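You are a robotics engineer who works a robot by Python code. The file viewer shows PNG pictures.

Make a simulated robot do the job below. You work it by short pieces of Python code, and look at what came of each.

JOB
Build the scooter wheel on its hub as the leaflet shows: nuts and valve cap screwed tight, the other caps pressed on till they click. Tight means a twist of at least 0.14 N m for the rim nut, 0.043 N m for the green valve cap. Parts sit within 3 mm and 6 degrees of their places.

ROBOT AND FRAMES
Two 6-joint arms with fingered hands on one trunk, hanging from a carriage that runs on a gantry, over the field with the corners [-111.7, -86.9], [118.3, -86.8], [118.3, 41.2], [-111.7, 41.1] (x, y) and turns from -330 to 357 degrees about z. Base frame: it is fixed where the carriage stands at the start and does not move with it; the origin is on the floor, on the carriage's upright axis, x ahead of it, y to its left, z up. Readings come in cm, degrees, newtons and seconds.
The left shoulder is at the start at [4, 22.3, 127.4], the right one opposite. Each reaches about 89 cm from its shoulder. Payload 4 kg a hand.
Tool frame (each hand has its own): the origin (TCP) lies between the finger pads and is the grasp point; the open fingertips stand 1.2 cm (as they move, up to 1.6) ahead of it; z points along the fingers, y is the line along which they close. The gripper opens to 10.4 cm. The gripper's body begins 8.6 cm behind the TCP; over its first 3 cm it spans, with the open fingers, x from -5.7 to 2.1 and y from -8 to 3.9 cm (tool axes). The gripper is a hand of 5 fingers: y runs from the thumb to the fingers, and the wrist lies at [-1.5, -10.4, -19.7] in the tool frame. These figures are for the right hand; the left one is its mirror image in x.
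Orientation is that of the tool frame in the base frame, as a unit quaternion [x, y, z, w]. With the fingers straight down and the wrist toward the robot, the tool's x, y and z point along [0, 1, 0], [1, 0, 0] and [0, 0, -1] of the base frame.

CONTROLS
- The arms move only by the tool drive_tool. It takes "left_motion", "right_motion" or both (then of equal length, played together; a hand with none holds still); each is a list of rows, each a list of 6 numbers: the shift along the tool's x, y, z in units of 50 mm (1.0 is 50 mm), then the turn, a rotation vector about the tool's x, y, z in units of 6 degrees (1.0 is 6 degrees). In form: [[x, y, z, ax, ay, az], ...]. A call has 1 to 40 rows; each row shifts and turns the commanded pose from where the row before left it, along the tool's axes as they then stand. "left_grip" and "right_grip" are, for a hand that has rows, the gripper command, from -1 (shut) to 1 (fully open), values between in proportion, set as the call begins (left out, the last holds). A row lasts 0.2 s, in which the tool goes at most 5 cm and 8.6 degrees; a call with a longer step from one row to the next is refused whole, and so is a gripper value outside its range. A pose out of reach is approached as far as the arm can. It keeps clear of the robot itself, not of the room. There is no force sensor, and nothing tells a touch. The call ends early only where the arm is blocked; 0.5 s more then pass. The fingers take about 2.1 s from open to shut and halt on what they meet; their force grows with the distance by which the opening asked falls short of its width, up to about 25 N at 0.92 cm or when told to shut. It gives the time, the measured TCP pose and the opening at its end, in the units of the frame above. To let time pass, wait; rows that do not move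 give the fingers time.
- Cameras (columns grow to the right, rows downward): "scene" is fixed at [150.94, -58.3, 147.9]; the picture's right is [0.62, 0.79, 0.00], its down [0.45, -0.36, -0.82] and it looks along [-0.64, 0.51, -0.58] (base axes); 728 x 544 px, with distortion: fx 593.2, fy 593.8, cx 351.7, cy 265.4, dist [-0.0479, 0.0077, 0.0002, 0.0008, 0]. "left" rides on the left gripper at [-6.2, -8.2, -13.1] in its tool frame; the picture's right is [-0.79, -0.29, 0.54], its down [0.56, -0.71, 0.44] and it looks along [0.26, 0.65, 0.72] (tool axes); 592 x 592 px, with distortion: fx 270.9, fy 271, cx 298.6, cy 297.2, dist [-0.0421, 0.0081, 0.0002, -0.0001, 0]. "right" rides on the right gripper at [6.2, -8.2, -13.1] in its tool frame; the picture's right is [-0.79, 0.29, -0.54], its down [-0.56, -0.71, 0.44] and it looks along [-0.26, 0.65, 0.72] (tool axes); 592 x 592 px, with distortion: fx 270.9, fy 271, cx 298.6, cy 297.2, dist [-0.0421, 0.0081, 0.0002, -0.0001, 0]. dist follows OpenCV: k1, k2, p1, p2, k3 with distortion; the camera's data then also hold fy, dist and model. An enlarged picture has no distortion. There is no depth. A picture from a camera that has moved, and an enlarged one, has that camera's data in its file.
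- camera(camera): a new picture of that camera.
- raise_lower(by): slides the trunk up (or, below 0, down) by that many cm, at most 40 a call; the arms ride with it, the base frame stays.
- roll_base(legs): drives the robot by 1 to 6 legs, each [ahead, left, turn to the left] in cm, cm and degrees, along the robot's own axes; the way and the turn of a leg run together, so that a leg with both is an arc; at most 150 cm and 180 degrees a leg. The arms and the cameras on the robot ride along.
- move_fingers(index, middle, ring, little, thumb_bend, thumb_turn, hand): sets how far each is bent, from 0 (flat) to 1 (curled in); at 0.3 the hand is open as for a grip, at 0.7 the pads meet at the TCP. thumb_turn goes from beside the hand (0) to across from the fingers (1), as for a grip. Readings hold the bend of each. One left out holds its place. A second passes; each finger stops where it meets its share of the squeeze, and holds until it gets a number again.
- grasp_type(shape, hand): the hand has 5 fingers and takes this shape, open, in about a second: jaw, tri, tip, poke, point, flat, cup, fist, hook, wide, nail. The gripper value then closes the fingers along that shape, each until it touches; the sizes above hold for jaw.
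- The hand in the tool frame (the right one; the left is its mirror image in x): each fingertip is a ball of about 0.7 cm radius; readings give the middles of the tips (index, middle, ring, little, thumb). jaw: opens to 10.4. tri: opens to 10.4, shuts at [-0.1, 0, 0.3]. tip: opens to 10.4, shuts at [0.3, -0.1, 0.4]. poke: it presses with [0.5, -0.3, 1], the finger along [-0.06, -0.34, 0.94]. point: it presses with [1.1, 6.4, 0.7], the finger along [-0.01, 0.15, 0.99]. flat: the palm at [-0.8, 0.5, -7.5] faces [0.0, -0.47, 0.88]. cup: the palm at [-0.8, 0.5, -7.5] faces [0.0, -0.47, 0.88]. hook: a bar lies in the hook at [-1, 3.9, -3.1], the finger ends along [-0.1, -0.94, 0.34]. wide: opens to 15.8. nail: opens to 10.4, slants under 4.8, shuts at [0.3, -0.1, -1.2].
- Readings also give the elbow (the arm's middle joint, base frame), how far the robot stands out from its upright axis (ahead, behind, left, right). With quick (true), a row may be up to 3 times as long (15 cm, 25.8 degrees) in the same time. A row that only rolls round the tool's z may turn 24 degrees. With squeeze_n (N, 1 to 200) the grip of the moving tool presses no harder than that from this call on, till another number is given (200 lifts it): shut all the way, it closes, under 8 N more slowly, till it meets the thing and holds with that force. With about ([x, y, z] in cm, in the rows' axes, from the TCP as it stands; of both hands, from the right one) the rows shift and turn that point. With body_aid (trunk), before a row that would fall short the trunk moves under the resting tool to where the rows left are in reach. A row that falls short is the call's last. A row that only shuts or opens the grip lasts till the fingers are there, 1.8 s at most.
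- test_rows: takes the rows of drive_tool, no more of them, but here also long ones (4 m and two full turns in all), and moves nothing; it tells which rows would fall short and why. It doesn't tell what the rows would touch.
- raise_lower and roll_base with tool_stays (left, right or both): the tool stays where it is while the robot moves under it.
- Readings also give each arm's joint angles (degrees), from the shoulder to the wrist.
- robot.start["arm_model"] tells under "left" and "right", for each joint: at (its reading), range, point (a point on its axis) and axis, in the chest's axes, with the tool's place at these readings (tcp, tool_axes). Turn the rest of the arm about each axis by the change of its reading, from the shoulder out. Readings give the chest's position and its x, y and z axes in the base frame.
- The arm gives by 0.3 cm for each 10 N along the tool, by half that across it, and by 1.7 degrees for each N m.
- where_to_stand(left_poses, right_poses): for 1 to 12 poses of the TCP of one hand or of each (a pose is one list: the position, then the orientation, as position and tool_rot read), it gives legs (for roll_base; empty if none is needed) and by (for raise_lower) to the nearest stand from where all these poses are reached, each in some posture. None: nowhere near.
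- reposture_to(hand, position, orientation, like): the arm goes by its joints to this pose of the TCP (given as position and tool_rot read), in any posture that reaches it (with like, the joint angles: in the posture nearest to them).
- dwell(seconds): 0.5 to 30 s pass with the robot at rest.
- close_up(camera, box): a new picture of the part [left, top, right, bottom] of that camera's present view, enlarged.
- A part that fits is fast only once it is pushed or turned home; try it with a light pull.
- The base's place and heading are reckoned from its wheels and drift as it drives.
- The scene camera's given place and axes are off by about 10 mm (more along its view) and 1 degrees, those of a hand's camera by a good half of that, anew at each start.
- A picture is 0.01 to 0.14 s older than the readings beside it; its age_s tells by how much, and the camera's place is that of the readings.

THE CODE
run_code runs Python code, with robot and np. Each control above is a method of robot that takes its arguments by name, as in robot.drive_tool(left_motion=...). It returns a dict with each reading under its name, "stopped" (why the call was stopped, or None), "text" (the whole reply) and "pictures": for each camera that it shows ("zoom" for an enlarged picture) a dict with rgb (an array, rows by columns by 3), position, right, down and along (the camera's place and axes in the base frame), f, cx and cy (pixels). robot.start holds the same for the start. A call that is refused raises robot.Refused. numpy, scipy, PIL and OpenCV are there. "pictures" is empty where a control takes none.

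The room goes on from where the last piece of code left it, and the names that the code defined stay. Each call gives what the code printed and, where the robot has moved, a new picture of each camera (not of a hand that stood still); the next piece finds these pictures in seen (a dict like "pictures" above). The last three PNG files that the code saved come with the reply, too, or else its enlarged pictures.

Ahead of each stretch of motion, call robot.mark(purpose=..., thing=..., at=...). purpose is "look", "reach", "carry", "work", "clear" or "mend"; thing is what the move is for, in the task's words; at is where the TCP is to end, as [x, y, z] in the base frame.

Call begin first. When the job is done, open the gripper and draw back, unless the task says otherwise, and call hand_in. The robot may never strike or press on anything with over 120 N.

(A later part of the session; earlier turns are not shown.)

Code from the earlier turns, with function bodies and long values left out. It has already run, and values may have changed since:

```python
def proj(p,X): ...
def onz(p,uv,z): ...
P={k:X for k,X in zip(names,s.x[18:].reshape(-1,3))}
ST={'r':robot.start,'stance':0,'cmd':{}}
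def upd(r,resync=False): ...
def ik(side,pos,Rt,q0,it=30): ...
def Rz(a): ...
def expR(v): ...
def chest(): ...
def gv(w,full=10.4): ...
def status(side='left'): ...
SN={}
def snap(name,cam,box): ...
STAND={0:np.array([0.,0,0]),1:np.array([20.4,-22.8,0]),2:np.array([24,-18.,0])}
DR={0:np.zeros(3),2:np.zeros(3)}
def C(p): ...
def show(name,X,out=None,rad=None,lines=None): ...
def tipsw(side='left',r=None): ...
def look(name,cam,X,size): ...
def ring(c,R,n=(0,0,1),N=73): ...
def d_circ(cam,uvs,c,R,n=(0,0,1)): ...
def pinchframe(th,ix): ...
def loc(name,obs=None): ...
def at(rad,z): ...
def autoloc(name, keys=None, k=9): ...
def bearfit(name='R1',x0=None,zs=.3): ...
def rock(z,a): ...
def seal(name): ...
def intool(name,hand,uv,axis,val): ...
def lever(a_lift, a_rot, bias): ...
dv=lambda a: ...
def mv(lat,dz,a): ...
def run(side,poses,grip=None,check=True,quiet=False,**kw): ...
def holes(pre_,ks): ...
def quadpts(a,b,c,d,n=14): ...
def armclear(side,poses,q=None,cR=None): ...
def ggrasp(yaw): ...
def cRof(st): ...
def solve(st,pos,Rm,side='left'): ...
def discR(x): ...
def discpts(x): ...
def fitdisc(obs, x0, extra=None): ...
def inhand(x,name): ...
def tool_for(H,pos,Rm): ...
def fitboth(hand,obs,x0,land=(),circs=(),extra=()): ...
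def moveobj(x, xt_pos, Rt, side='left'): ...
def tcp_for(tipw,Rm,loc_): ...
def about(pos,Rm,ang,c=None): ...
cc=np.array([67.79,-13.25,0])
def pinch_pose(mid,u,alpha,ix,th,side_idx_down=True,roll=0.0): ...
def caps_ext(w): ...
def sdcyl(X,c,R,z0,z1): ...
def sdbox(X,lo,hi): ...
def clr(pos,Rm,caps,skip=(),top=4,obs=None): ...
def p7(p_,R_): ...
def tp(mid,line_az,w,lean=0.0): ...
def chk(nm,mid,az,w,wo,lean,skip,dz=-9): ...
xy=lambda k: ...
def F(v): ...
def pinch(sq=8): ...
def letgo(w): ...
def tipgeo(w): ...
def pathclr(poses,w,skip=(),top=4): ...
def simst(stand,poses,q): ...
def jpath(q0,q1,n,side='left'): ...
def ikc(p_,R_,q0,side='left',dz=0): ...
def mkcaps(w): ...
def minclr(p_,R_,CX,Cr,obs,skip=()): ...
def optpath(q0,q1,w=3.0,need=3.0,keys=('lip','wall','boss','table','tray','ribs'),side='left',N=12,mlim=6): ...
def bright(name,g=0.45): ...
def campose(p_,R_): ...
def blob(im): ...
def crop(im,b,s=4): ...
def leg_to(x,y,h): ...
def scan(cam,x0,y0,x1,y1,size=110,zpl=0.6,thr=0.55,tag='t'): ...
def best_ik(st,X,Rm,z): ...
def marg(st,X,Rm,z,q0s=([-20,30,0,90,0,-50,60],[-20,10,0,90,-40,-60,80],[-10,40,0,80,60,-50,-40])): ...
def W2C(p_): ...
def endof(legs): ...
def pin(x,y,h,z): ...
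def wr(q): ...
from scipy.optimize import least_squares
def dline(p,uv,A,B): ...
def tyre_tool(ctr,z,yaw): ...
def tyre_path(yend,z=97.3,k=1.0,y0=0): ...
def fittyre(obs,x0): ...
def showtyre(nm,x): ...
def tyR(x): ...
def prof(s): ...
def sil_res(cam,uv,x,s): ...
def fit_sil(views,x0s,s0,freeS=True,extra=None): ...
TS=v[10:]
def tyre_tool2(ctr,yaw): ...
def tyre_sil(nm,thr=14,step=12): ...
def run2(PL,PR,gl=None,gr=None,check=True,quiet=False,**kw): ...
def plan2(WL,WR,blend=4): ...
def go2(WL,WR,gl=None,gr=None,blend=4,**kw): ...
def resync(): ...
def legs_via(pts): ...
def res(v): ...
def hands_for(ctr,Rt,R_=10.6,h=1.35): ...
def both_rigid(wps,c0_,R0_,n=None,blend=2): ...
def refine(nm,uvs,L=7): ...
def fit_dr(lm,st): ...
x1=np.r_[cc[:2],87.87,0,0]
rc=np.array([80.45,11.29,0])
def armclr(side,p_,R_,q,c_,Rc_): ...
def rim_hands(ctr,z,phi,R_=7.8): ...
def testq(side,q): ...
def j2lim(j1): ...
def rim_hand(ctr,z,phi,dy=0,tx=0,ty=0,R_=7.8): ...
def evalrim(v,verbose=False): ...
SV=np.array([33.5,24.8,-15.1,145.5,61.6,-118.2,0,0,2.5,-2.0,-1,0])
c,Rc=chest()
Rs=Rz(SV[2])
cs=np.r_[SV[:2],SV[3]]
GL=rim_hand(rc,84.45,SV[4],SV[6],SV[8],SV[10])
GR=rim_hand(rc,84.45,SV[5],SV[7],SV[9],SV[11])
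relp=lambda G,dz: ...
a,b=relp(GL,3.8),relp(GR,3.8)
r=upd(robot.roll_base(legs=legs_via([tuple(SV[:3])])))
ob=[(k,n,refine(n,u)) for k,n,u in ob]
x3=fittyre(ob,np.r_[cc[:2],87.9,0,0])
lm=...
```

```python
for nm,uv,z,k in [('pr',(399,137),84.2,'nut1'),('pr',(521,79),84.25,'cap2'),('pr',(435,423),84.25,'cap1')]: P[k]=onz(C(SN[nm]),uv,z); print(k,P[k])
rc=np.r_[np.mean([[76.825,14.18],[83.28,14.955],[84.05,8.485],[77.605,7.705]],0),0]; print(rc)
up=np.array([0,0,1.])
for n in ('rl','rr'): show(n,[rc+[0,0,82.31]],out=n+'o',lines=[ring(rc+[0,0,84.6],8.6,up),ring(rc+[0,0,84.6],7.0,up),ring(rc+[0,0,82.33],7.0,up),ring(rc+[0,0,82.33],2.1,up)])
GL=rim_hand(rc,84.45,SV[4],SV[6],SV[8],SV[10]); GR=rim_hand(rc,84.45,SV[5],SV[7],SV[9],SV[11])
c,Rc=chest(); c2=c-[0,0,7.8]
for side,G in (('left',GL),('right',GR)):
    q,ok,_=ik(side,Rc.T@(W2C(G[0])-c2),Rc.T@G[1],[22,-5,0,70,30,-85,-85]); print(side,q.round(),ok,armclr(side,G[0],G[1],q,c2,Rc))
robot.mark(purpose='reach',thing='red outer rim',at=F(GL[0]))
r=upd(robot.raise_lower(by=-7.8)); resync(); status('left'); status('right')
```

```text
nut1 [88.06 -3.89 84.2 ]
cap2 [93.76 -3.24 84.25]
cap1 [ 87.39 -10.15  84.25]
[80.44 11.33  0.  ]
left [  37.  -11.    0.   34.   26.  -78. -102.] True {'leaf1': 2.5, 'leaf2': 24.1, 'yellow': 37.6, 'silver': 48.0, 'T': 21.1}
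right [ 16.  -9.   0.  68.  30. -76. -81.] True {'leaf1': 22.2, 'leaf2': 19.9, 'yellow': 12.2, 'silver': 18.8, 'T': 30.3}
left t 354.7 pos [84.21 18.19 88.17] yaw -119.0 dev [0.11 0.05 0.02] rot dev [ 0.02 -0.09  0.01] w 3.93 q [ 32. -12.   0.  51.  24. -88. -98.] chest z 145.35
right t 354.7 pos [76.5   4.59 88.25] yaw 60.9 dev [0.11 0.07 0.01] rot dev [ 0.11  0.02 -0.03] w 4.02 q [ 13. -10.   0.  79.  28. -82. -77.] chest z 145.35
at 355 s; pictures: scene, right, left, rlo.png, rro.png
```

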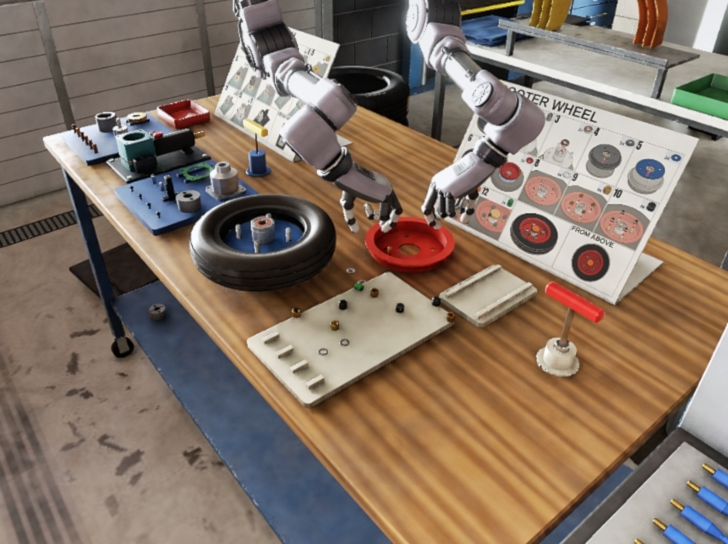

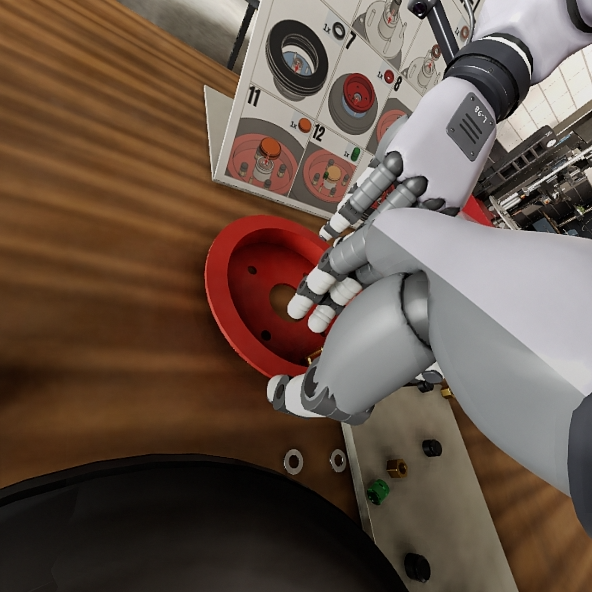

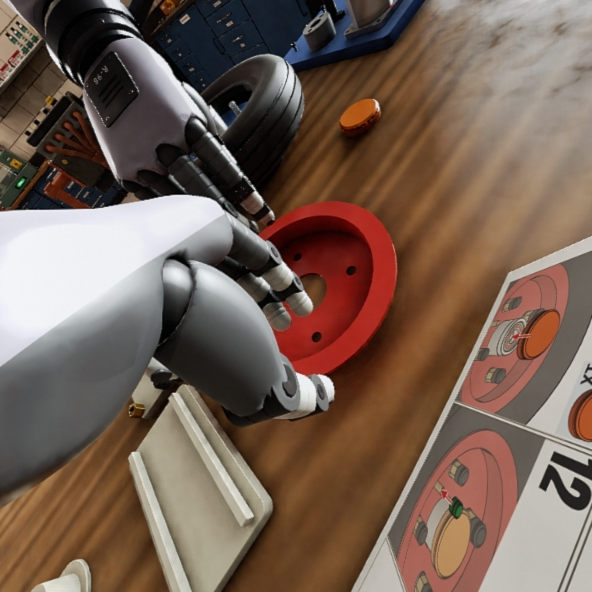

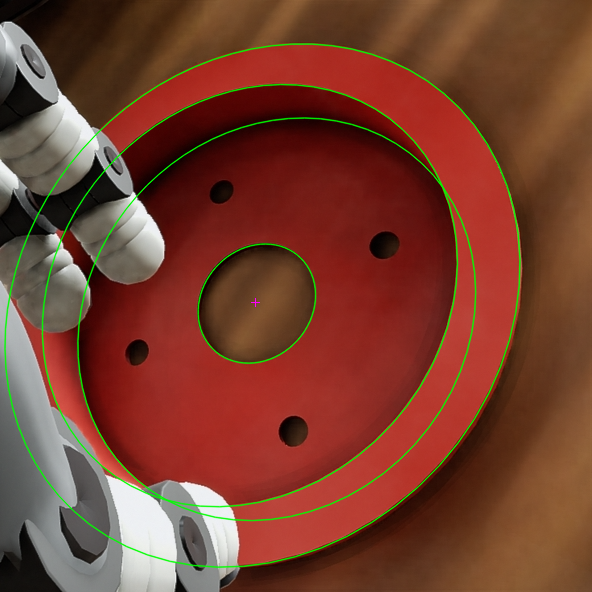

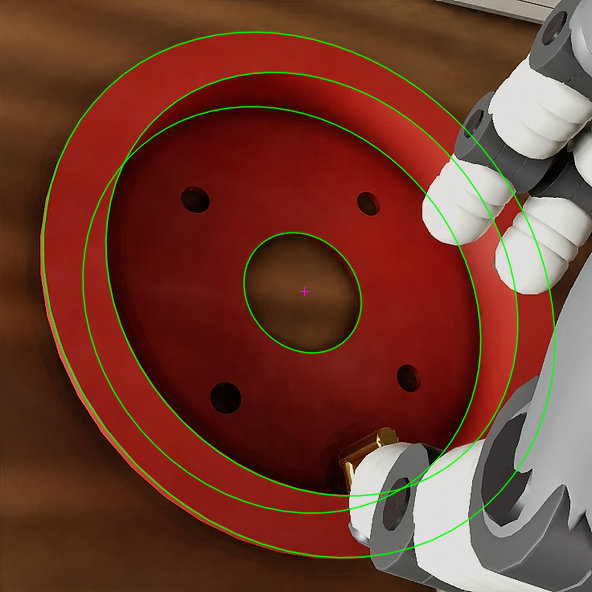

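```python
gL=(W2C(GL[0]),GL[1]); gR=(W2C(GR[0]),GR[1])
r=go2([(gL[0]+[0,0,2],gL[1],1.0),(gL[0],gL[1],0.8)],[(gR[0]+[0,0,2],gR[1],1.0),(gR[0],gR[1],0.8)],blend=1)
def tips_rim(c_):
    for s_ in ('left','right'):
        T=np.array(tipsw(s_))[[0,1,4]]+np.r_[DR[ST['stance']][:2],0]
        print(s_,ST['r'][s_+'_grip_width'],[(round(float(np.hypot(*(t-c_)[:2])),2),round(float(np.degrees(np.arctan2(*(t-c_)[1::-1])))),round(float(t[2]),2)) for t in T])
tips_rim(rc)
if not r['stopped']:
    r=upd(robot.drive_tool(left_motion=[[0]*6],right_motion=[[0]*6],left_grip=-1,right_grip=-1,squeeze_n=18)); tips_rim(rc); status('left'); status('right')
snap('rl','left',[240,180,440,420]); snap('rr','right',[170,190,370,420]); look('ts','scene',rc+[0,0,84],150)
```

```text
left t 356.3 pos [84.24 18.22 84.43] yaw -118.5 dev [-0.02  0.05 -0.02] rot dev [-0.15  0.03 -0.09] w 3.93 q [  37.  -11.    0.   34.   26.  -78. -102.] chest z 145.35
right t 356.3 pos [76.82  4.58 84.47] yaw 62.0 dev [-0.04  0.14  0.02] rot dev [0.01 0.02 0.18] w 4.02 q [ 16.  -9.   0.  68.  30. -76. -81.] chest z 145.35
left 3.93 [(5.19, 71, 83.92), (5.28, 52, 83.92), (10.69, 62, 84.24)]
right 4.02 [(5.11, -128, 84.06), (5.1, -108, 84.15), (10.54, -119, 84.04)]
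left 0.89 [(6.56, 68, 84.04), (6.51, 53, 84.03), (8.95, 62, 84.24)]
right 0.81 [(6.68, -124, 83.95), (6.64, -110, 84.11), (9.16, -119, 84.11)]
left t 358.4 pos [84.16 18.12 84.48] yaw -118.5 dev [-0.1  -0.05  0.03] rot dev [-0.15  0.03 -0.09] w 0.89 q [  37.  -11.    0.   34.   26.  -78. -102.] chest z 145.34
right t 358.4 pos [76.85  4.63 84.45] yaw 62.0 dev [-0.01  0.19  0.  ] rot dev [ 0.24 -0.03  0.18] w 0.81 q [ 16.  -9.   0.  68.  30. -76. -81.] chest z 145.34
at 358 s; pictures: scene, right, left, rl.png, rr.png, ts.png
```

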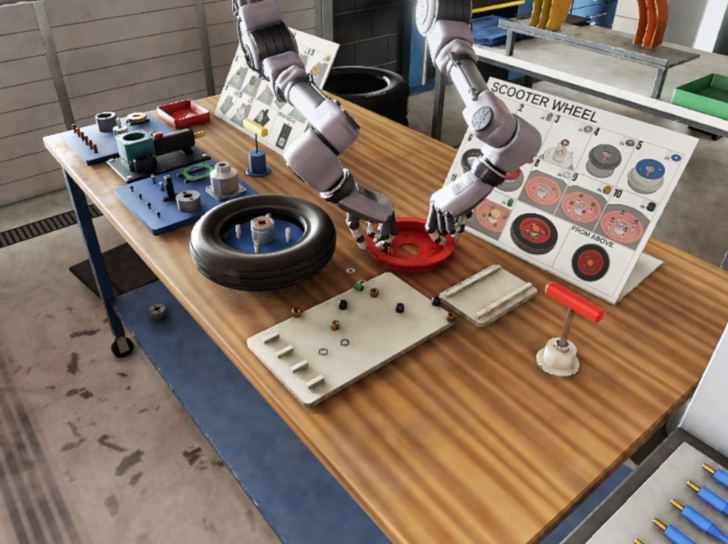

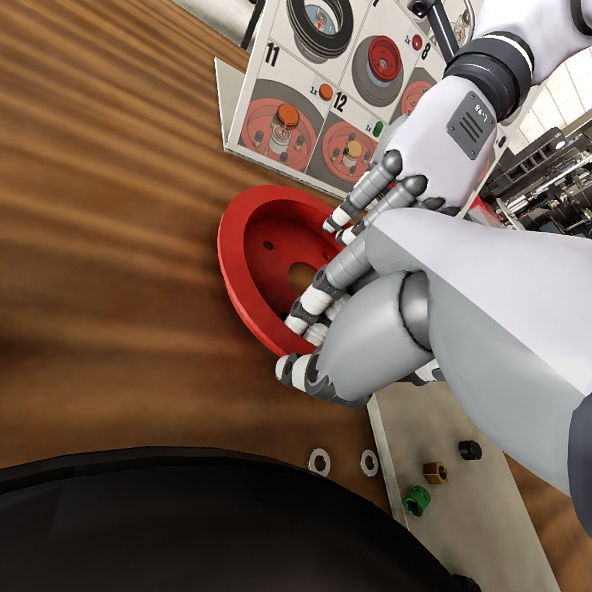

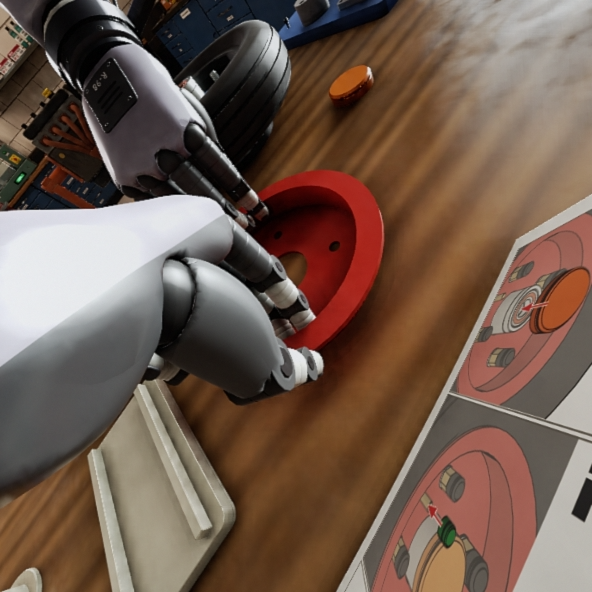

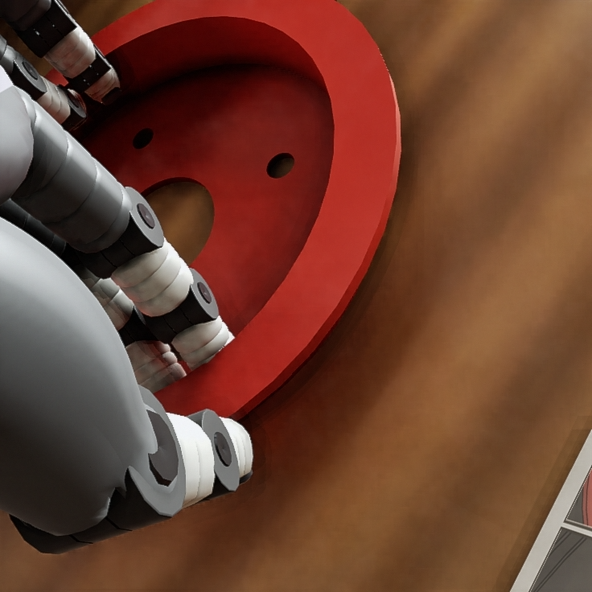

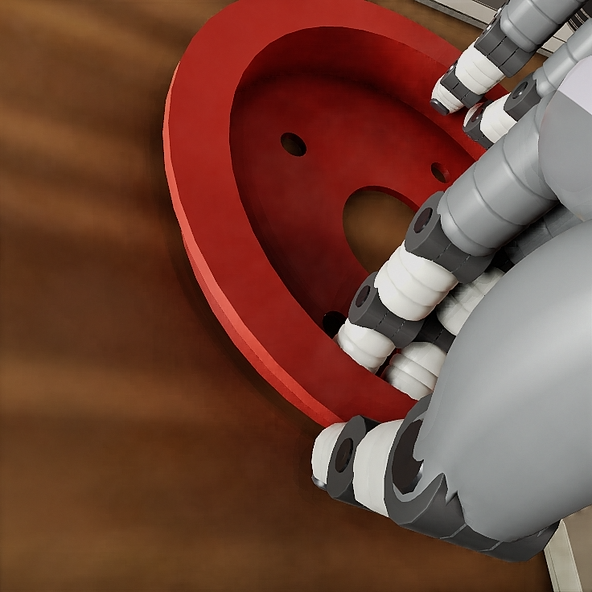

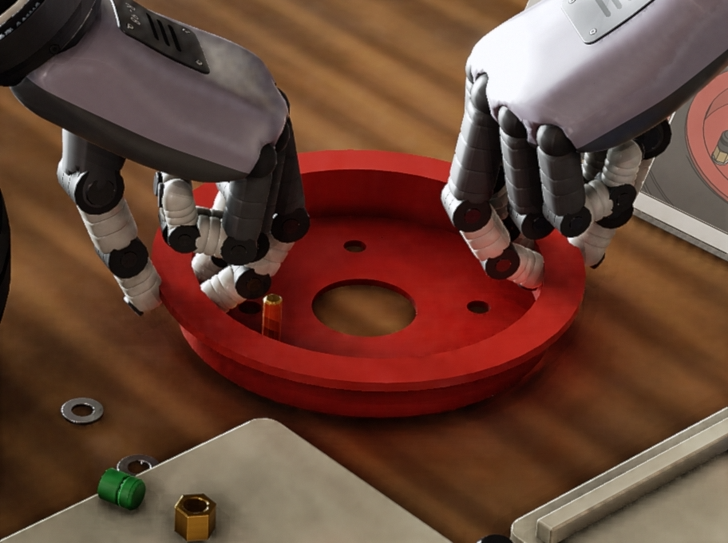

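```python
robot.mark(purpose='carry',thing='red outer rim',at=[72.2,-6.8,91.8])
cb=W2C(rc+[0,0,82.33]); Rb=np.eye(3)
PL,PR=both_rigid([(cb+[0,0,3.0],np.eye(3),0.7)],cb,Rb); r=run2(PL,PR); cb=cb+[0,0,3.0]; tips_rim(rc)
RH=np.array([[76.825,14.18],[83.28,14.955],[84.05,8.485],[77.605,7.705]])-rc[:2]
a0=np.degrees(np.arctan2(RH[:,1],RH[:,0])); print(a0,np.hypot(*RH.T))
def rimR(x): return expR(np.radians([x[3],x[4],0]))@Rz(x[5])
HL=np.array([np.r_[4.57*dv(a)[:2],0] for a in (135,45,-45,-135)])
def showrim(nm,x):
    R_=rimR(x); n=R_[:,2]; show(nm,[x[:3]+R_@h for h in HL],out=nm+'o',lines=[ring(x[:3]+n*2.27,8.6,n),ring(x[:3]+n*2.27,7.0,n),ring(x[:3],2.1,n)])
xr=np.r_[rc[:2],85.33,0,0,np.mean(a0-[135,45,-45,-135])]; print(xr)
snap('rl','left',[240,160,420,360]); snap('rr','right',[190,170,370,370]); look('ts','scene',rc+[0,0,87],150)
for n in ('rl','rr','ts'): showrim(n,xr)
```

```text
left t 359.9 pos [84.24 18.01 87.31] yaw -118.5 dev [-0.02 -0.16 -0.14] rot dev [-0.17 -0.08 -0.09] w 0.88 q [ 33. -12.   0.  48.  25. -86. -98.] chest z 145.34
right t 359.9 pos [76.89  4.55 87.39] yaw 62.0 dev [ 0.03  0.11 -0.06] rot dev [0.15 0.11 0.19] w 0.81 q [ 14. -10.   0.  76.  28. -81. -78.] chest z 145.34
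left 0.88 [(6.49, 67, 86.87), (6.48, 52, 86.86), (8.8, 61, 87.06)]
right 0.81 [(6.73, -123, 86.89), (6.7, -109, 87.05), (9.22, -118, 87.05)]
[ 141.76   51.91  -38.25 -128.02] [4.6 4.6 4.6 4.6]
[80.44 11.33 85.33  0.    0.    6.85]
at 360 s; pictures: scene, right, left, rlo.png, rro.png, tso.png
```

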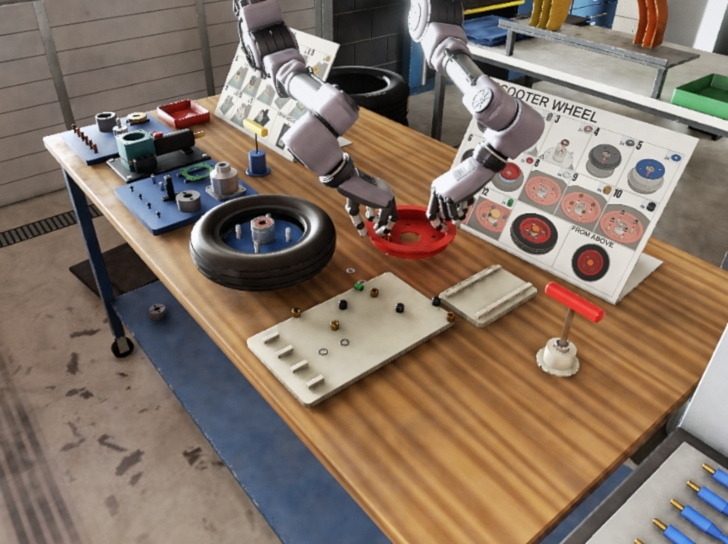

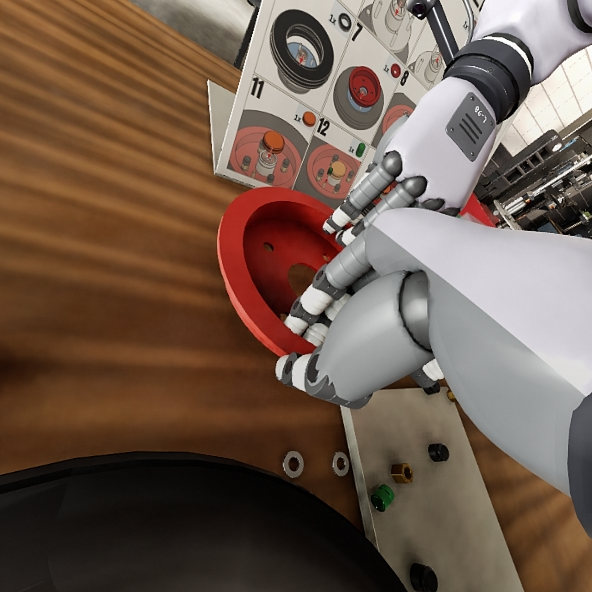

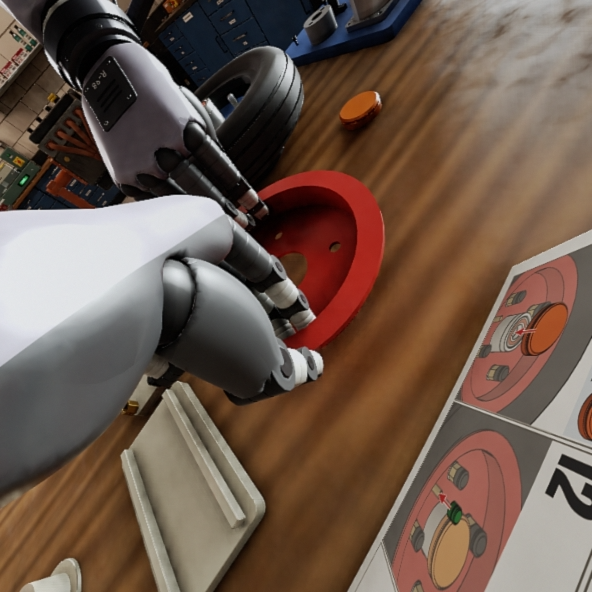

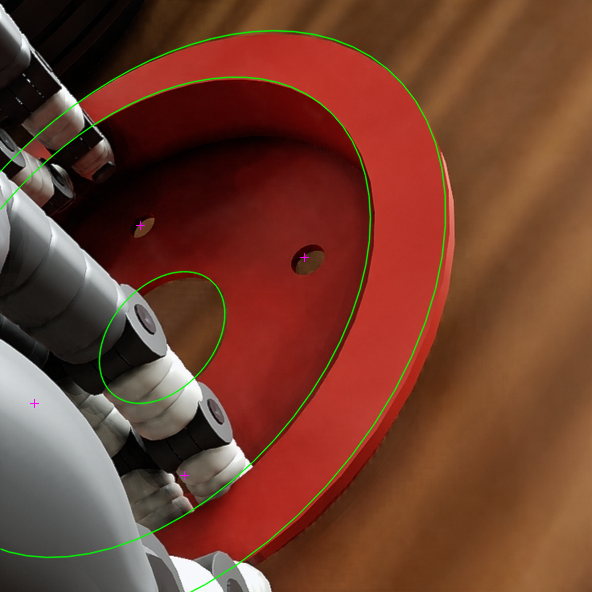

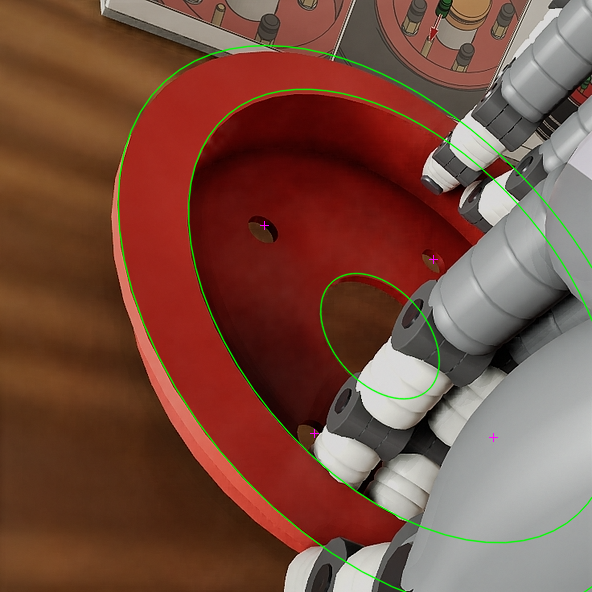

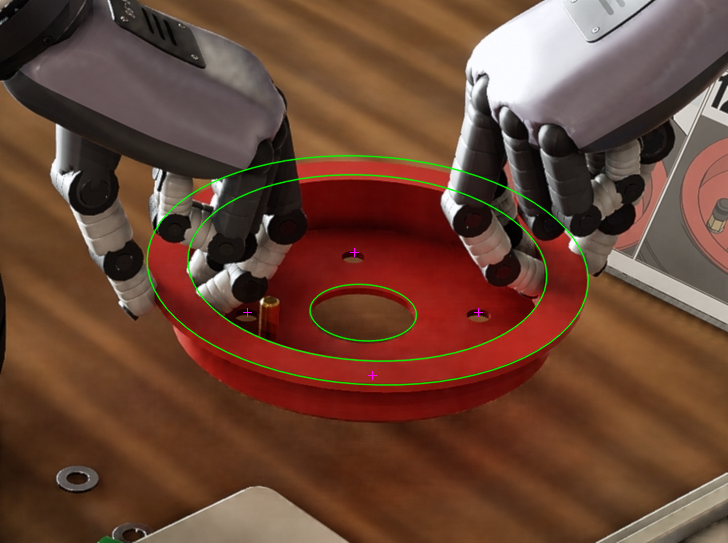

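```python
r=upd(robot.raise_lower(by=8.0)); resync()
c,Rc=chest(); h0=np.degrees(np.arctan2(Rc[1,0],Rc[0,0])); cb=cb+[0,0,8.0]
cb_loc=Rc.T@(cb-c)
SA=np.mean([np.degrees(np.arctan2(*(P[k]-np.r_[cc[:2],0])[1::-1]))-a for k,a in (('stud_a',-135),('stud_b',135),('stud_c',45),('stud_d',-45))]); print(SA)
dth=SA-xr[5]; ct=np.r_[cc[:2],0]+[0.05,0,0]+Rz(dth)@((c-cb)*[1,1,0]); print(ct,h0+dth)
r=upd(robot.roll_base(legs=legs_via([(ct[0],ct[1],h0+dth)]))); resync()
ST['stance']=9; STAND[9]=np.r_[r['chest position'][:2],0]; DR[9]=np.array([0.,0,0]); status('left'); status('right')
c,Rc=chest(); h1=np.degrees(np.arctan2(Rc[1,0],Rc[0,0])); cb=c+Rc@cb_loc; xr=np.r_[cb-[0,0,0.15],0,0,xr[5]+h1-h0]; print(xr)
snap('rl','left',[240,160,420,360]); snap('rr','right',[190,170,370,370]); look('ts','scene',np.r_[cc[:2],92],140)
```

```text
-0.10115851072681536
[22.88  6.43  0.  ] -22.836555411230705
left t 363.4 pos [72.19 -7.37 95.49] yaw -125.5 dev [ 0.06 -0.07  0.11] rot dev [-0.09  0.12 -0.  ] w 0.92 q [ 33. -12.   0.  48.  25. -86. -98.] chest z 153.37
right t 363.4 pos [ 63.24 -19.98  95.33] yaw 54.9 dev [ 0.   -0.15 -0.08] rot dev [-0.02 -0.06 -0.08] w 0.68 q [ 14. -10.   0.  76.  28. -81. -78.] chest z 153.37
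[ 67.74 -13.6   93.2    0.     0.    -0.13]
at 363 s; pictures: scene, right, left, rl.png, rr.png, ts.png
```

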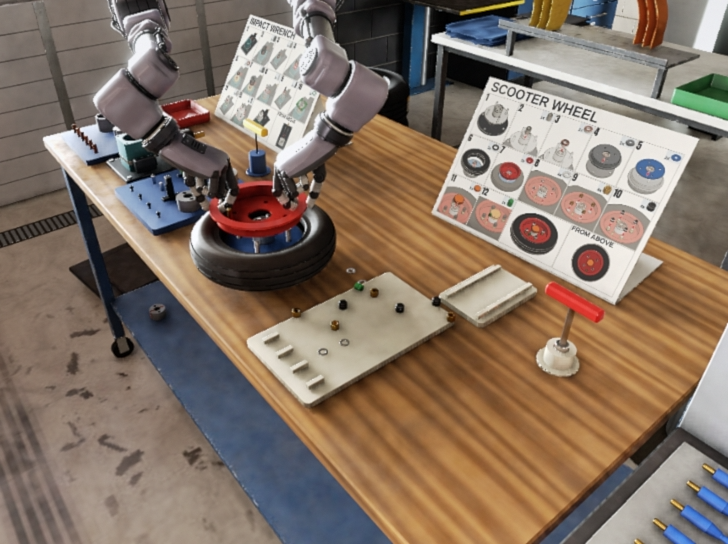

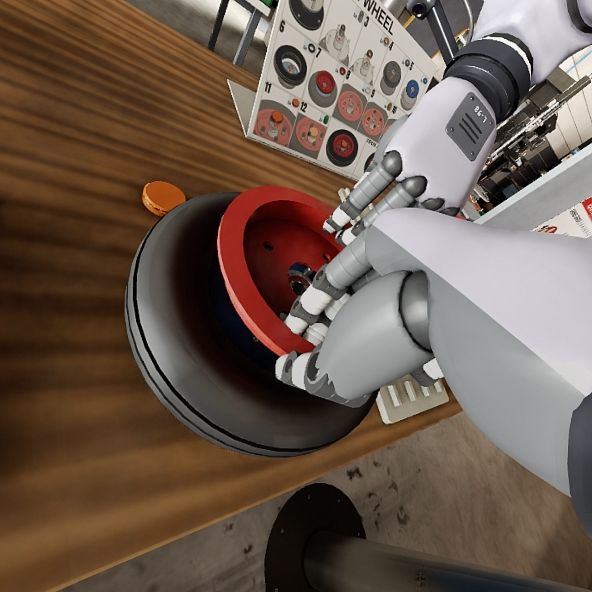

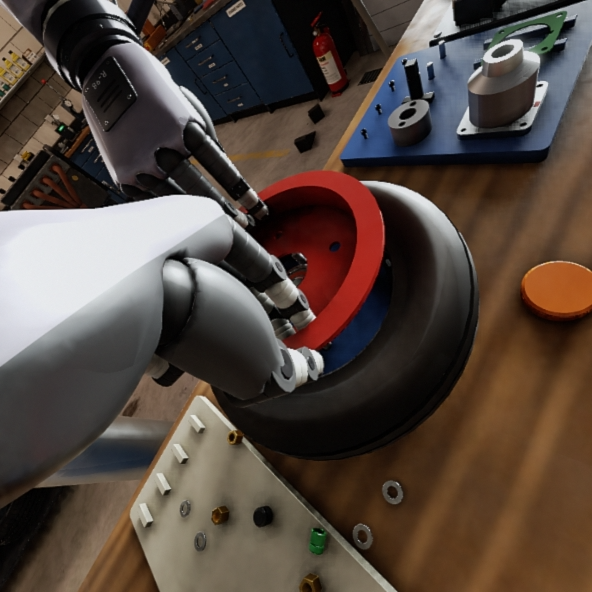

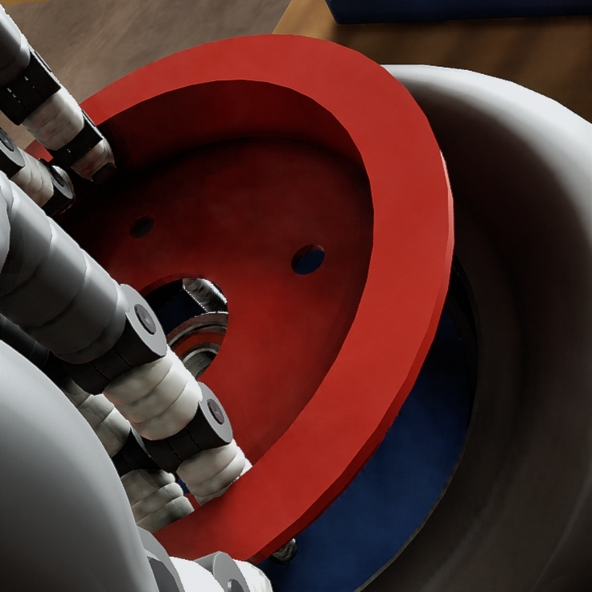

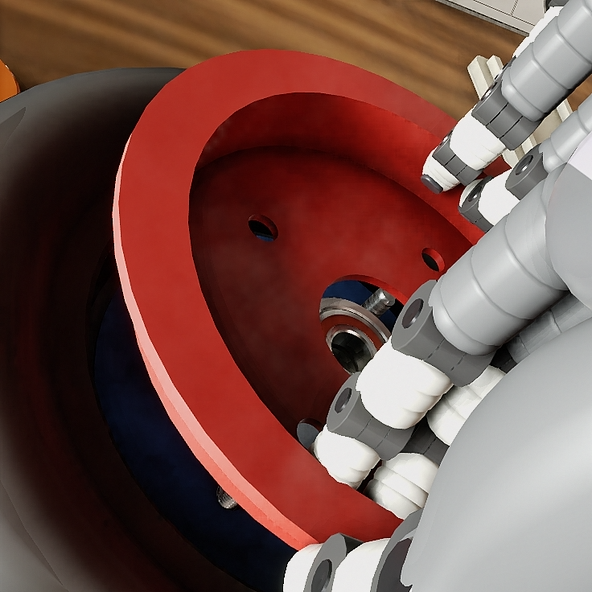

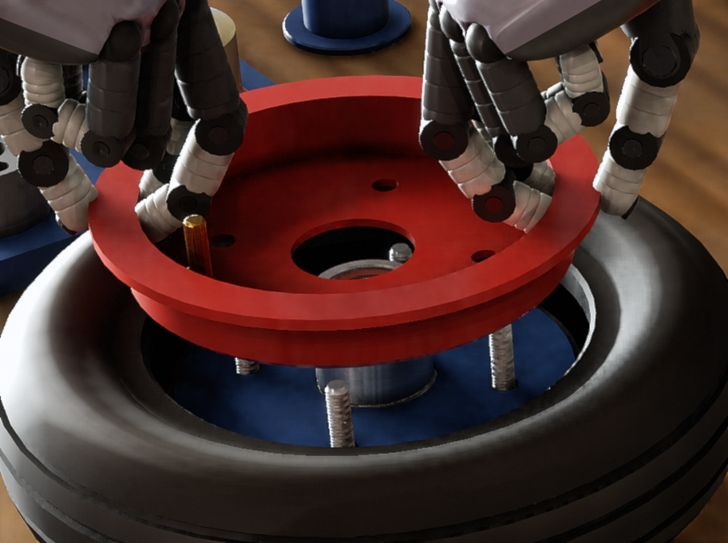

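```python
snap('pl','left',[160,420,420,592]); show('pl',[P[k] for k in ('wash1','wash2','wash3','wash4','nut3','cap1','nut2')],out='plo')
def fitrim(holes,edges,x0,w=None):
    def res(x):
        R_=rimR(x); n=R_[:,2]; r=[]
        for nm,i,uv in holes: r+=list((proj(C(SN[nm]),x[:3]+R_@(HL[i]*4.6/4.57))[0]-uv)*1.5)
        for nm,(Rr,h),uvs in edges: r+=list(d_circ(C(SN[nm]),np.array(uvs,float),x[:3]+n*h,Rr,n))
        return np.array(r)
    s=least_squares(res,np.array(x0,float),loss='soft_l1',f_scale=1.5); print('rim',s.x.round(2),(s.x[:2]-cc[:2]).round(2),s.fun.round(0)); return s.x
holes=[('rl',0,(308,259.5)),('rl',3,(142,226)),('rr',0,(263,227)),('rr',1,(433,259)),('ts',0,(385,185)),('ts',1,(484,256)),('ts',3,(222,240))]
edges=[('rl',(8.6,2.27),refine('rl',[(120,80),(170,56),(230,38),(290,35),(350,48),(400,82),(430,122)])),('rl',(7.0,2.27),refine('rl',[(140,107),(190,86),(250,80),(310,93),(355,135),(373,210),(362,290),(330,365),(285,428)])),
 ('rr',(8.6,2.27),refine('rr',[(140,115),(180,73),(240,51),(300,53),(360,70),(420,102)])),('rr',(7.0,2.27),refine('rr',[(290,92),(240,106),(203,150),(189,210),(200,285),(235,360),(280,420)]))]
lm=[('rl',(190,285),P['stud_d']),('rr',(387,296),P['stud_c'])]
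for n,uv,X in lm+[('ts',(336,385),P['stud_d']),('ts',(399,249),P['stud_b'])]: print(n,(onz(C(SN[n]),uv,X[2])-X).round(2))
x4=fitrim(holes,edges,xr)
```

```text
rl [-6.28 -0.09  0.  ]
rr [-0.02 -0.15  0.  ]
ts [-0.01 -0.03  0.  ]
ts [ 0.04 -0.11  0.  ]
rim [ 67.62 -13.71  93.29  -0.46  -0.05  -0.09] [-0.17 -0.46] [-2. -0. -1.  0.  0. -1.  0.  1. -6. -2. -4.  1. -6. -1.  1.  1.  1.  1.  1.  1.  1.  1.  1.  1.  1.  0.  0. -0. -1. -1. -2. -2. -1. -1. -1.  0. -1.
 -2. -1. -1.  0.  0. -0.]
at 363 s; pictures: pl.png, plo.png
```

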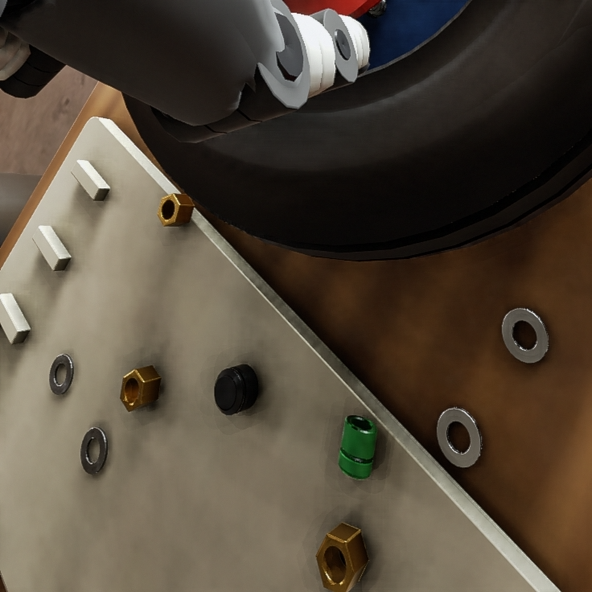

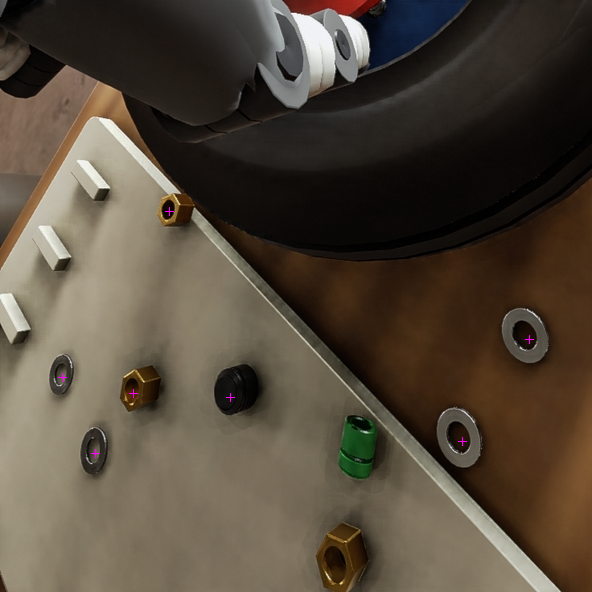

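```python
lm=[('rl',(190,285),P['stud_a']),('rr',(387,296),P['stud_c']),('pl',(525,335),P['wash1']),('pl',(459,437),P['wash2']),('pl',(93.5,450),P['wash3']),('pl',(61,373.5),P['wash4']),('pl',(167,209),P['nut2']),('pl',(131,390),P['nut3'])]
fit_dr(lm,9)
x4=fitrim(holes,edges,xr)
for n in ('rl','rr','ts'): showrim(n,x4)
```

```text
DR [ 0.    0.17 -0.01] PN {'left': [-0.01, 0.02, 0.03, 0.01, -0.01, -0.03], 'right': [0.01, -0.01, 0.0, -0.0, -0.0, -0.01]} res [0.7, -4.0, 0.1, 0.1, -0.6, 0.2, -1.2, 0.1, 0.2, -0.1, 0.2, 0.6, 0.4, 0.6, 0.2, 0.2]
rim [ 67.59 -13.57  93.29  -0.55   0.1   -0.28] [-0.2  -0.32] [-2.  0. -1. -1. -1. -1. -0.  2. -0. -4.  1. -0. -1. -5.  0.  0.  0.  1.  1.  2.  2.  1.  1.  1.  1.  1.  1.  0. -1. -1. -3. -3. -1. -1.  0.  1. -1.
 -2. -2. -1. -0.  0. -0.]
at 363 s; pictures: rlo.png, rro.png, tso.png
```

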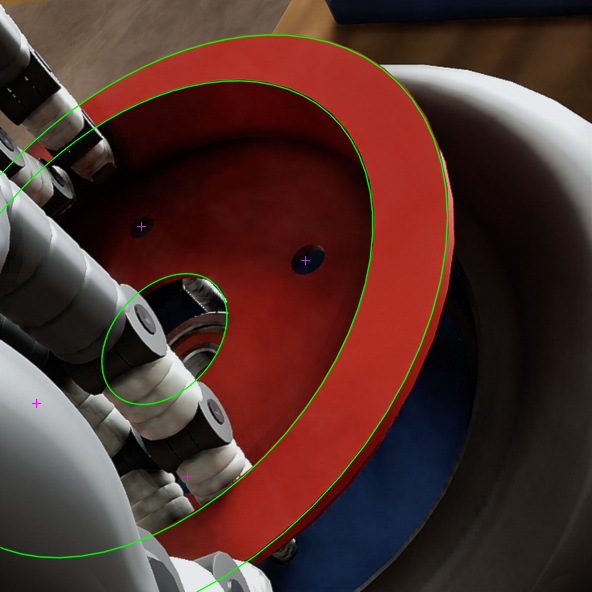

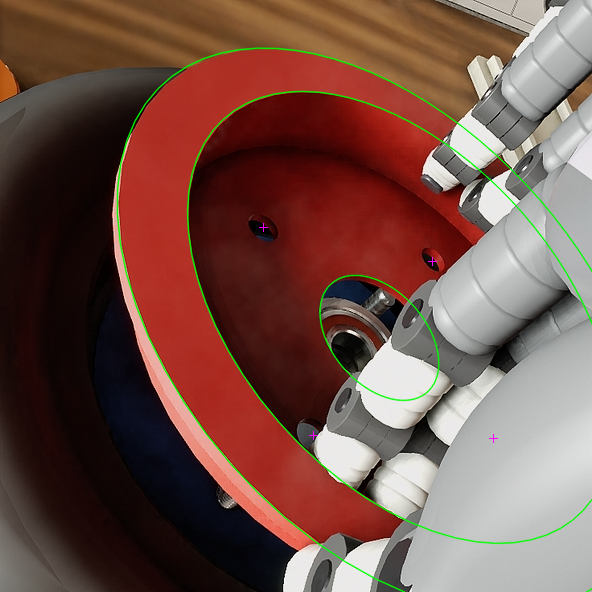

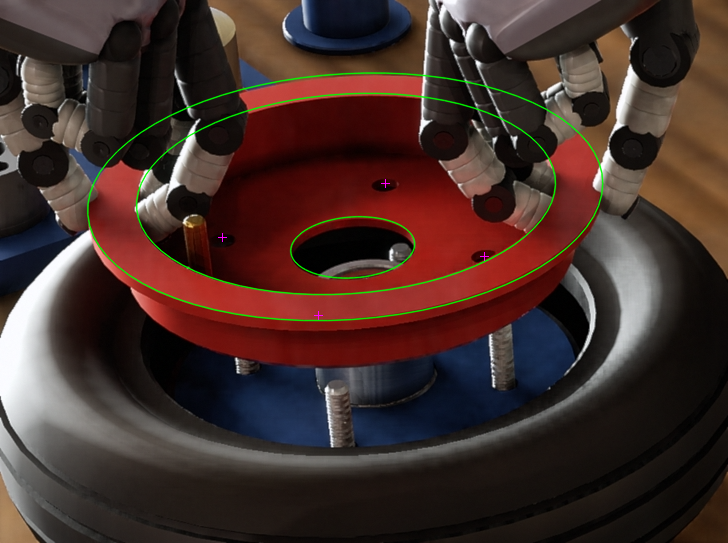

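```python
cb=x4[:3]-np.r_[DR[9][:2],0]; Rb=rimR(x4)
t1=W2C(np.r_[cc[:2],92.3]); t2=W2C(np.r_[cc[:2],91.25])
PL,PR=both_rigid([(t1,Rz(SA),0.5,1.0),(t2,Rz(SA),0.35)],cb,Rb,blend=0.2); r=run2(PL,PR); cb=t2; Rb=Rz(SA); tips_rim(np.r_[cc[:2],0])
xr=np.r_[cc[:2],91.25,0,0,SA]
snap('rl','left',[240,160,420,360]); snap('rr','right',[190,170,370,370]); look('ts','scene',np.r_[cc[:2],92],140)
for n in ('rl','rr','ts'): showrim(n,xr)
```

```text
left t 365.4 pos [72.22 -7.11 93.49] yaw -125.5 dev [-0.09 -0.14  0.07] rot dev [-0.16 -0.18 -0.18] w 0.93 q [  35.  -11.    0.   40.   25.  -81. -101.] chest z 153.37
right t 365.4 pos [ 63.33 -19.63  93.25] yaw 55.2 dev [-0.12 -0.1  -0.06] rot dev [ 0.05 -0.28 -0.01] w 0.69 q [ 16. -10.   0.  70.  30. -78. -80.] chest z 153.37
left 0.93 [(6.52, 60, 93.11), (6.67, 46, 92.99), (9.04, 55, 93.38)]
right 0.69 [(6.68, -131, 92.78), (6.63, -117, 92.92), (9.06, -126, 92.93)]
at 365 s; pictures: scene, right, left, rlo.png, rro.png, tso.png
```

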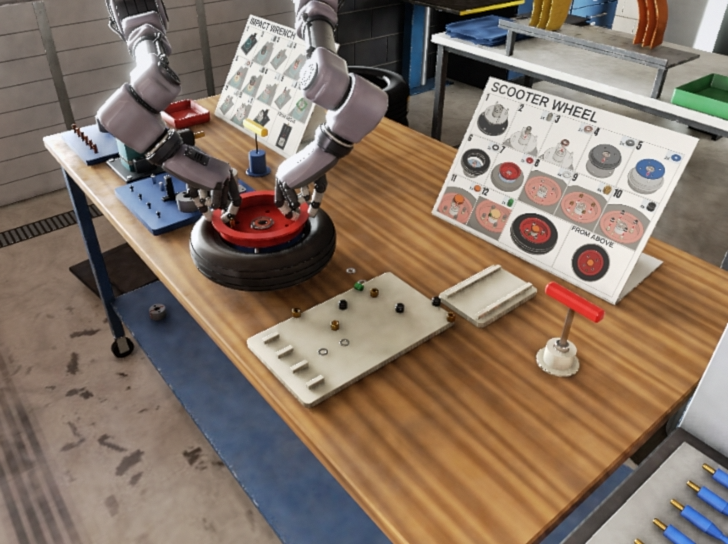

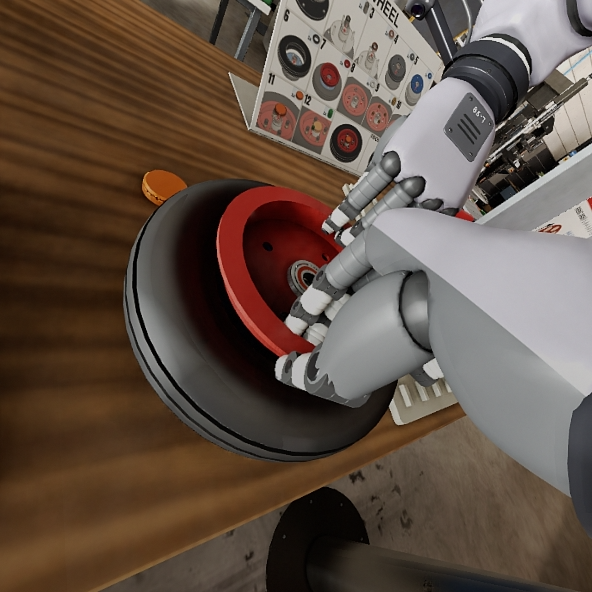

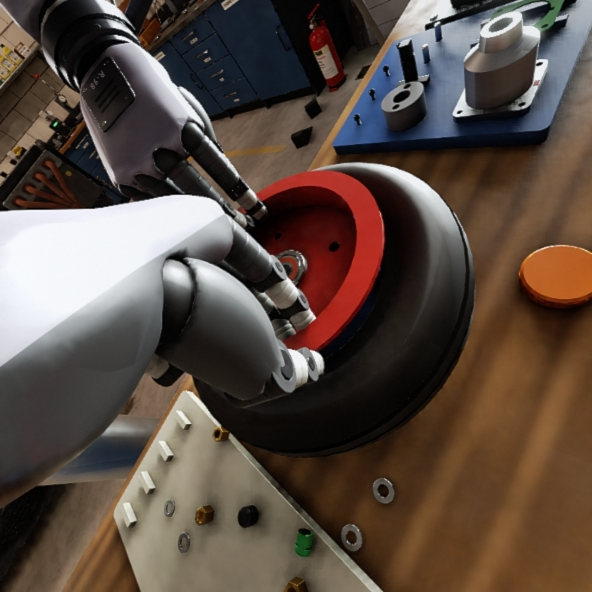

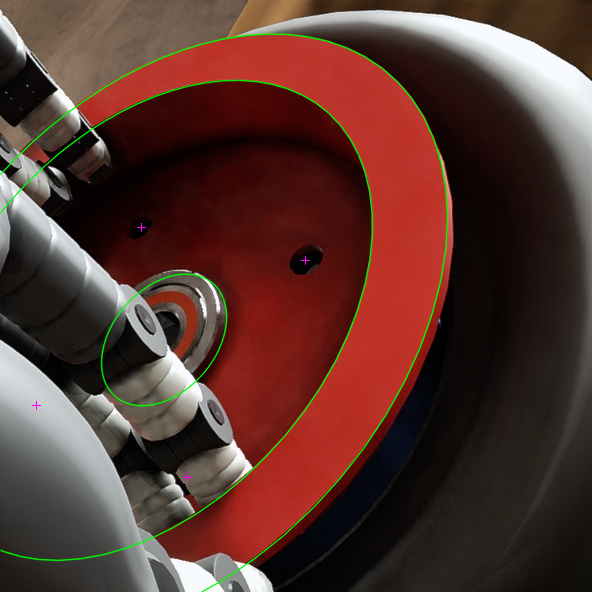

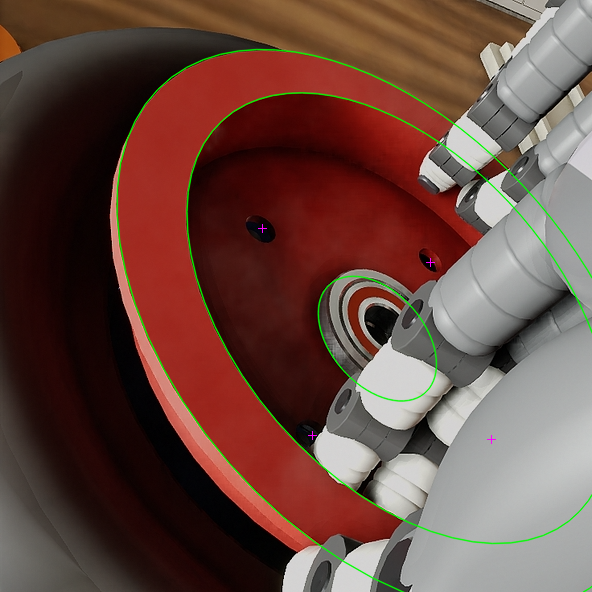

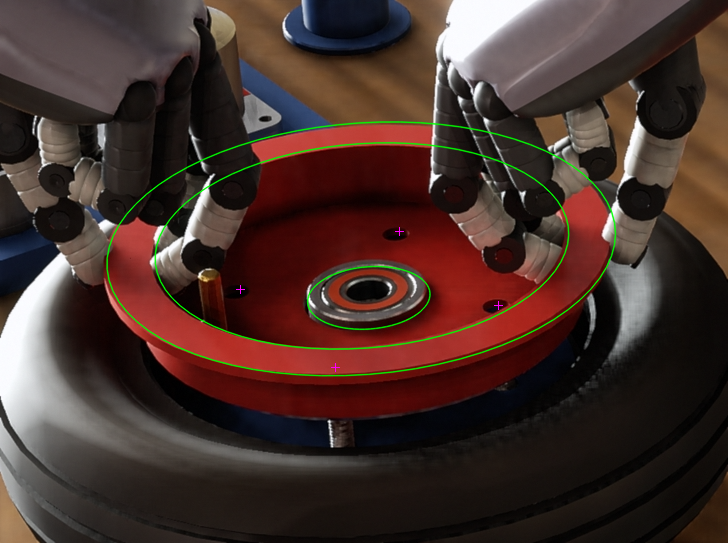

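```python
t2=W2C(np.r_[cc[:2]+[0.04,0.04],89.95])
PL,PR=both_rigid([(t2,Rz(SA),0.3)],cb,Rb); r=run2(PL,PR); cb=t2; tips_rim(np.r_[cc[:2],0])
xr=np.r_[cc[:2],89.95,0,0,SA]
snap('rl','left',[240,160,420,360]); snap('rr','right',[190,170,370,370]); look('ts','scene',np.r_[cc[:2],92],140)
for n in ('rl','rr','ts'): showrim(n,xr)
```

```text
left t 367.7 pos [72.24 -6.99 92.1 ] yaw -125.7 dev [-0.11 -0.06 -0.02] rot dev [-0.24 -0.03 -0.29] w 0.8 q [  38.  -11.    0.   33.   26.  -77. -103.] chest z 153.37
right t 367.7 pos [ 63.51 -19.6   92.05] yaw 55.2 dev [ 0.02 -0.11  0.04] rot dev [-0.1  -0.36 -0.01] w 0.47 q [ 16.  -9.   0.  67.  31. -75. -82.] chest z 153.37
left 0.8 [(6.93, 61, 91.65), (6.79, 47, 91.66), (8.9, 55, 91.99)]
right 0.47 [(6.61, -130, 91.62), (6.67, -116, 91.75), (8.8, -125, 91.64)]
at 368 s; pictures: scene, right, left, rlo.png, rro.png, tso.png
```

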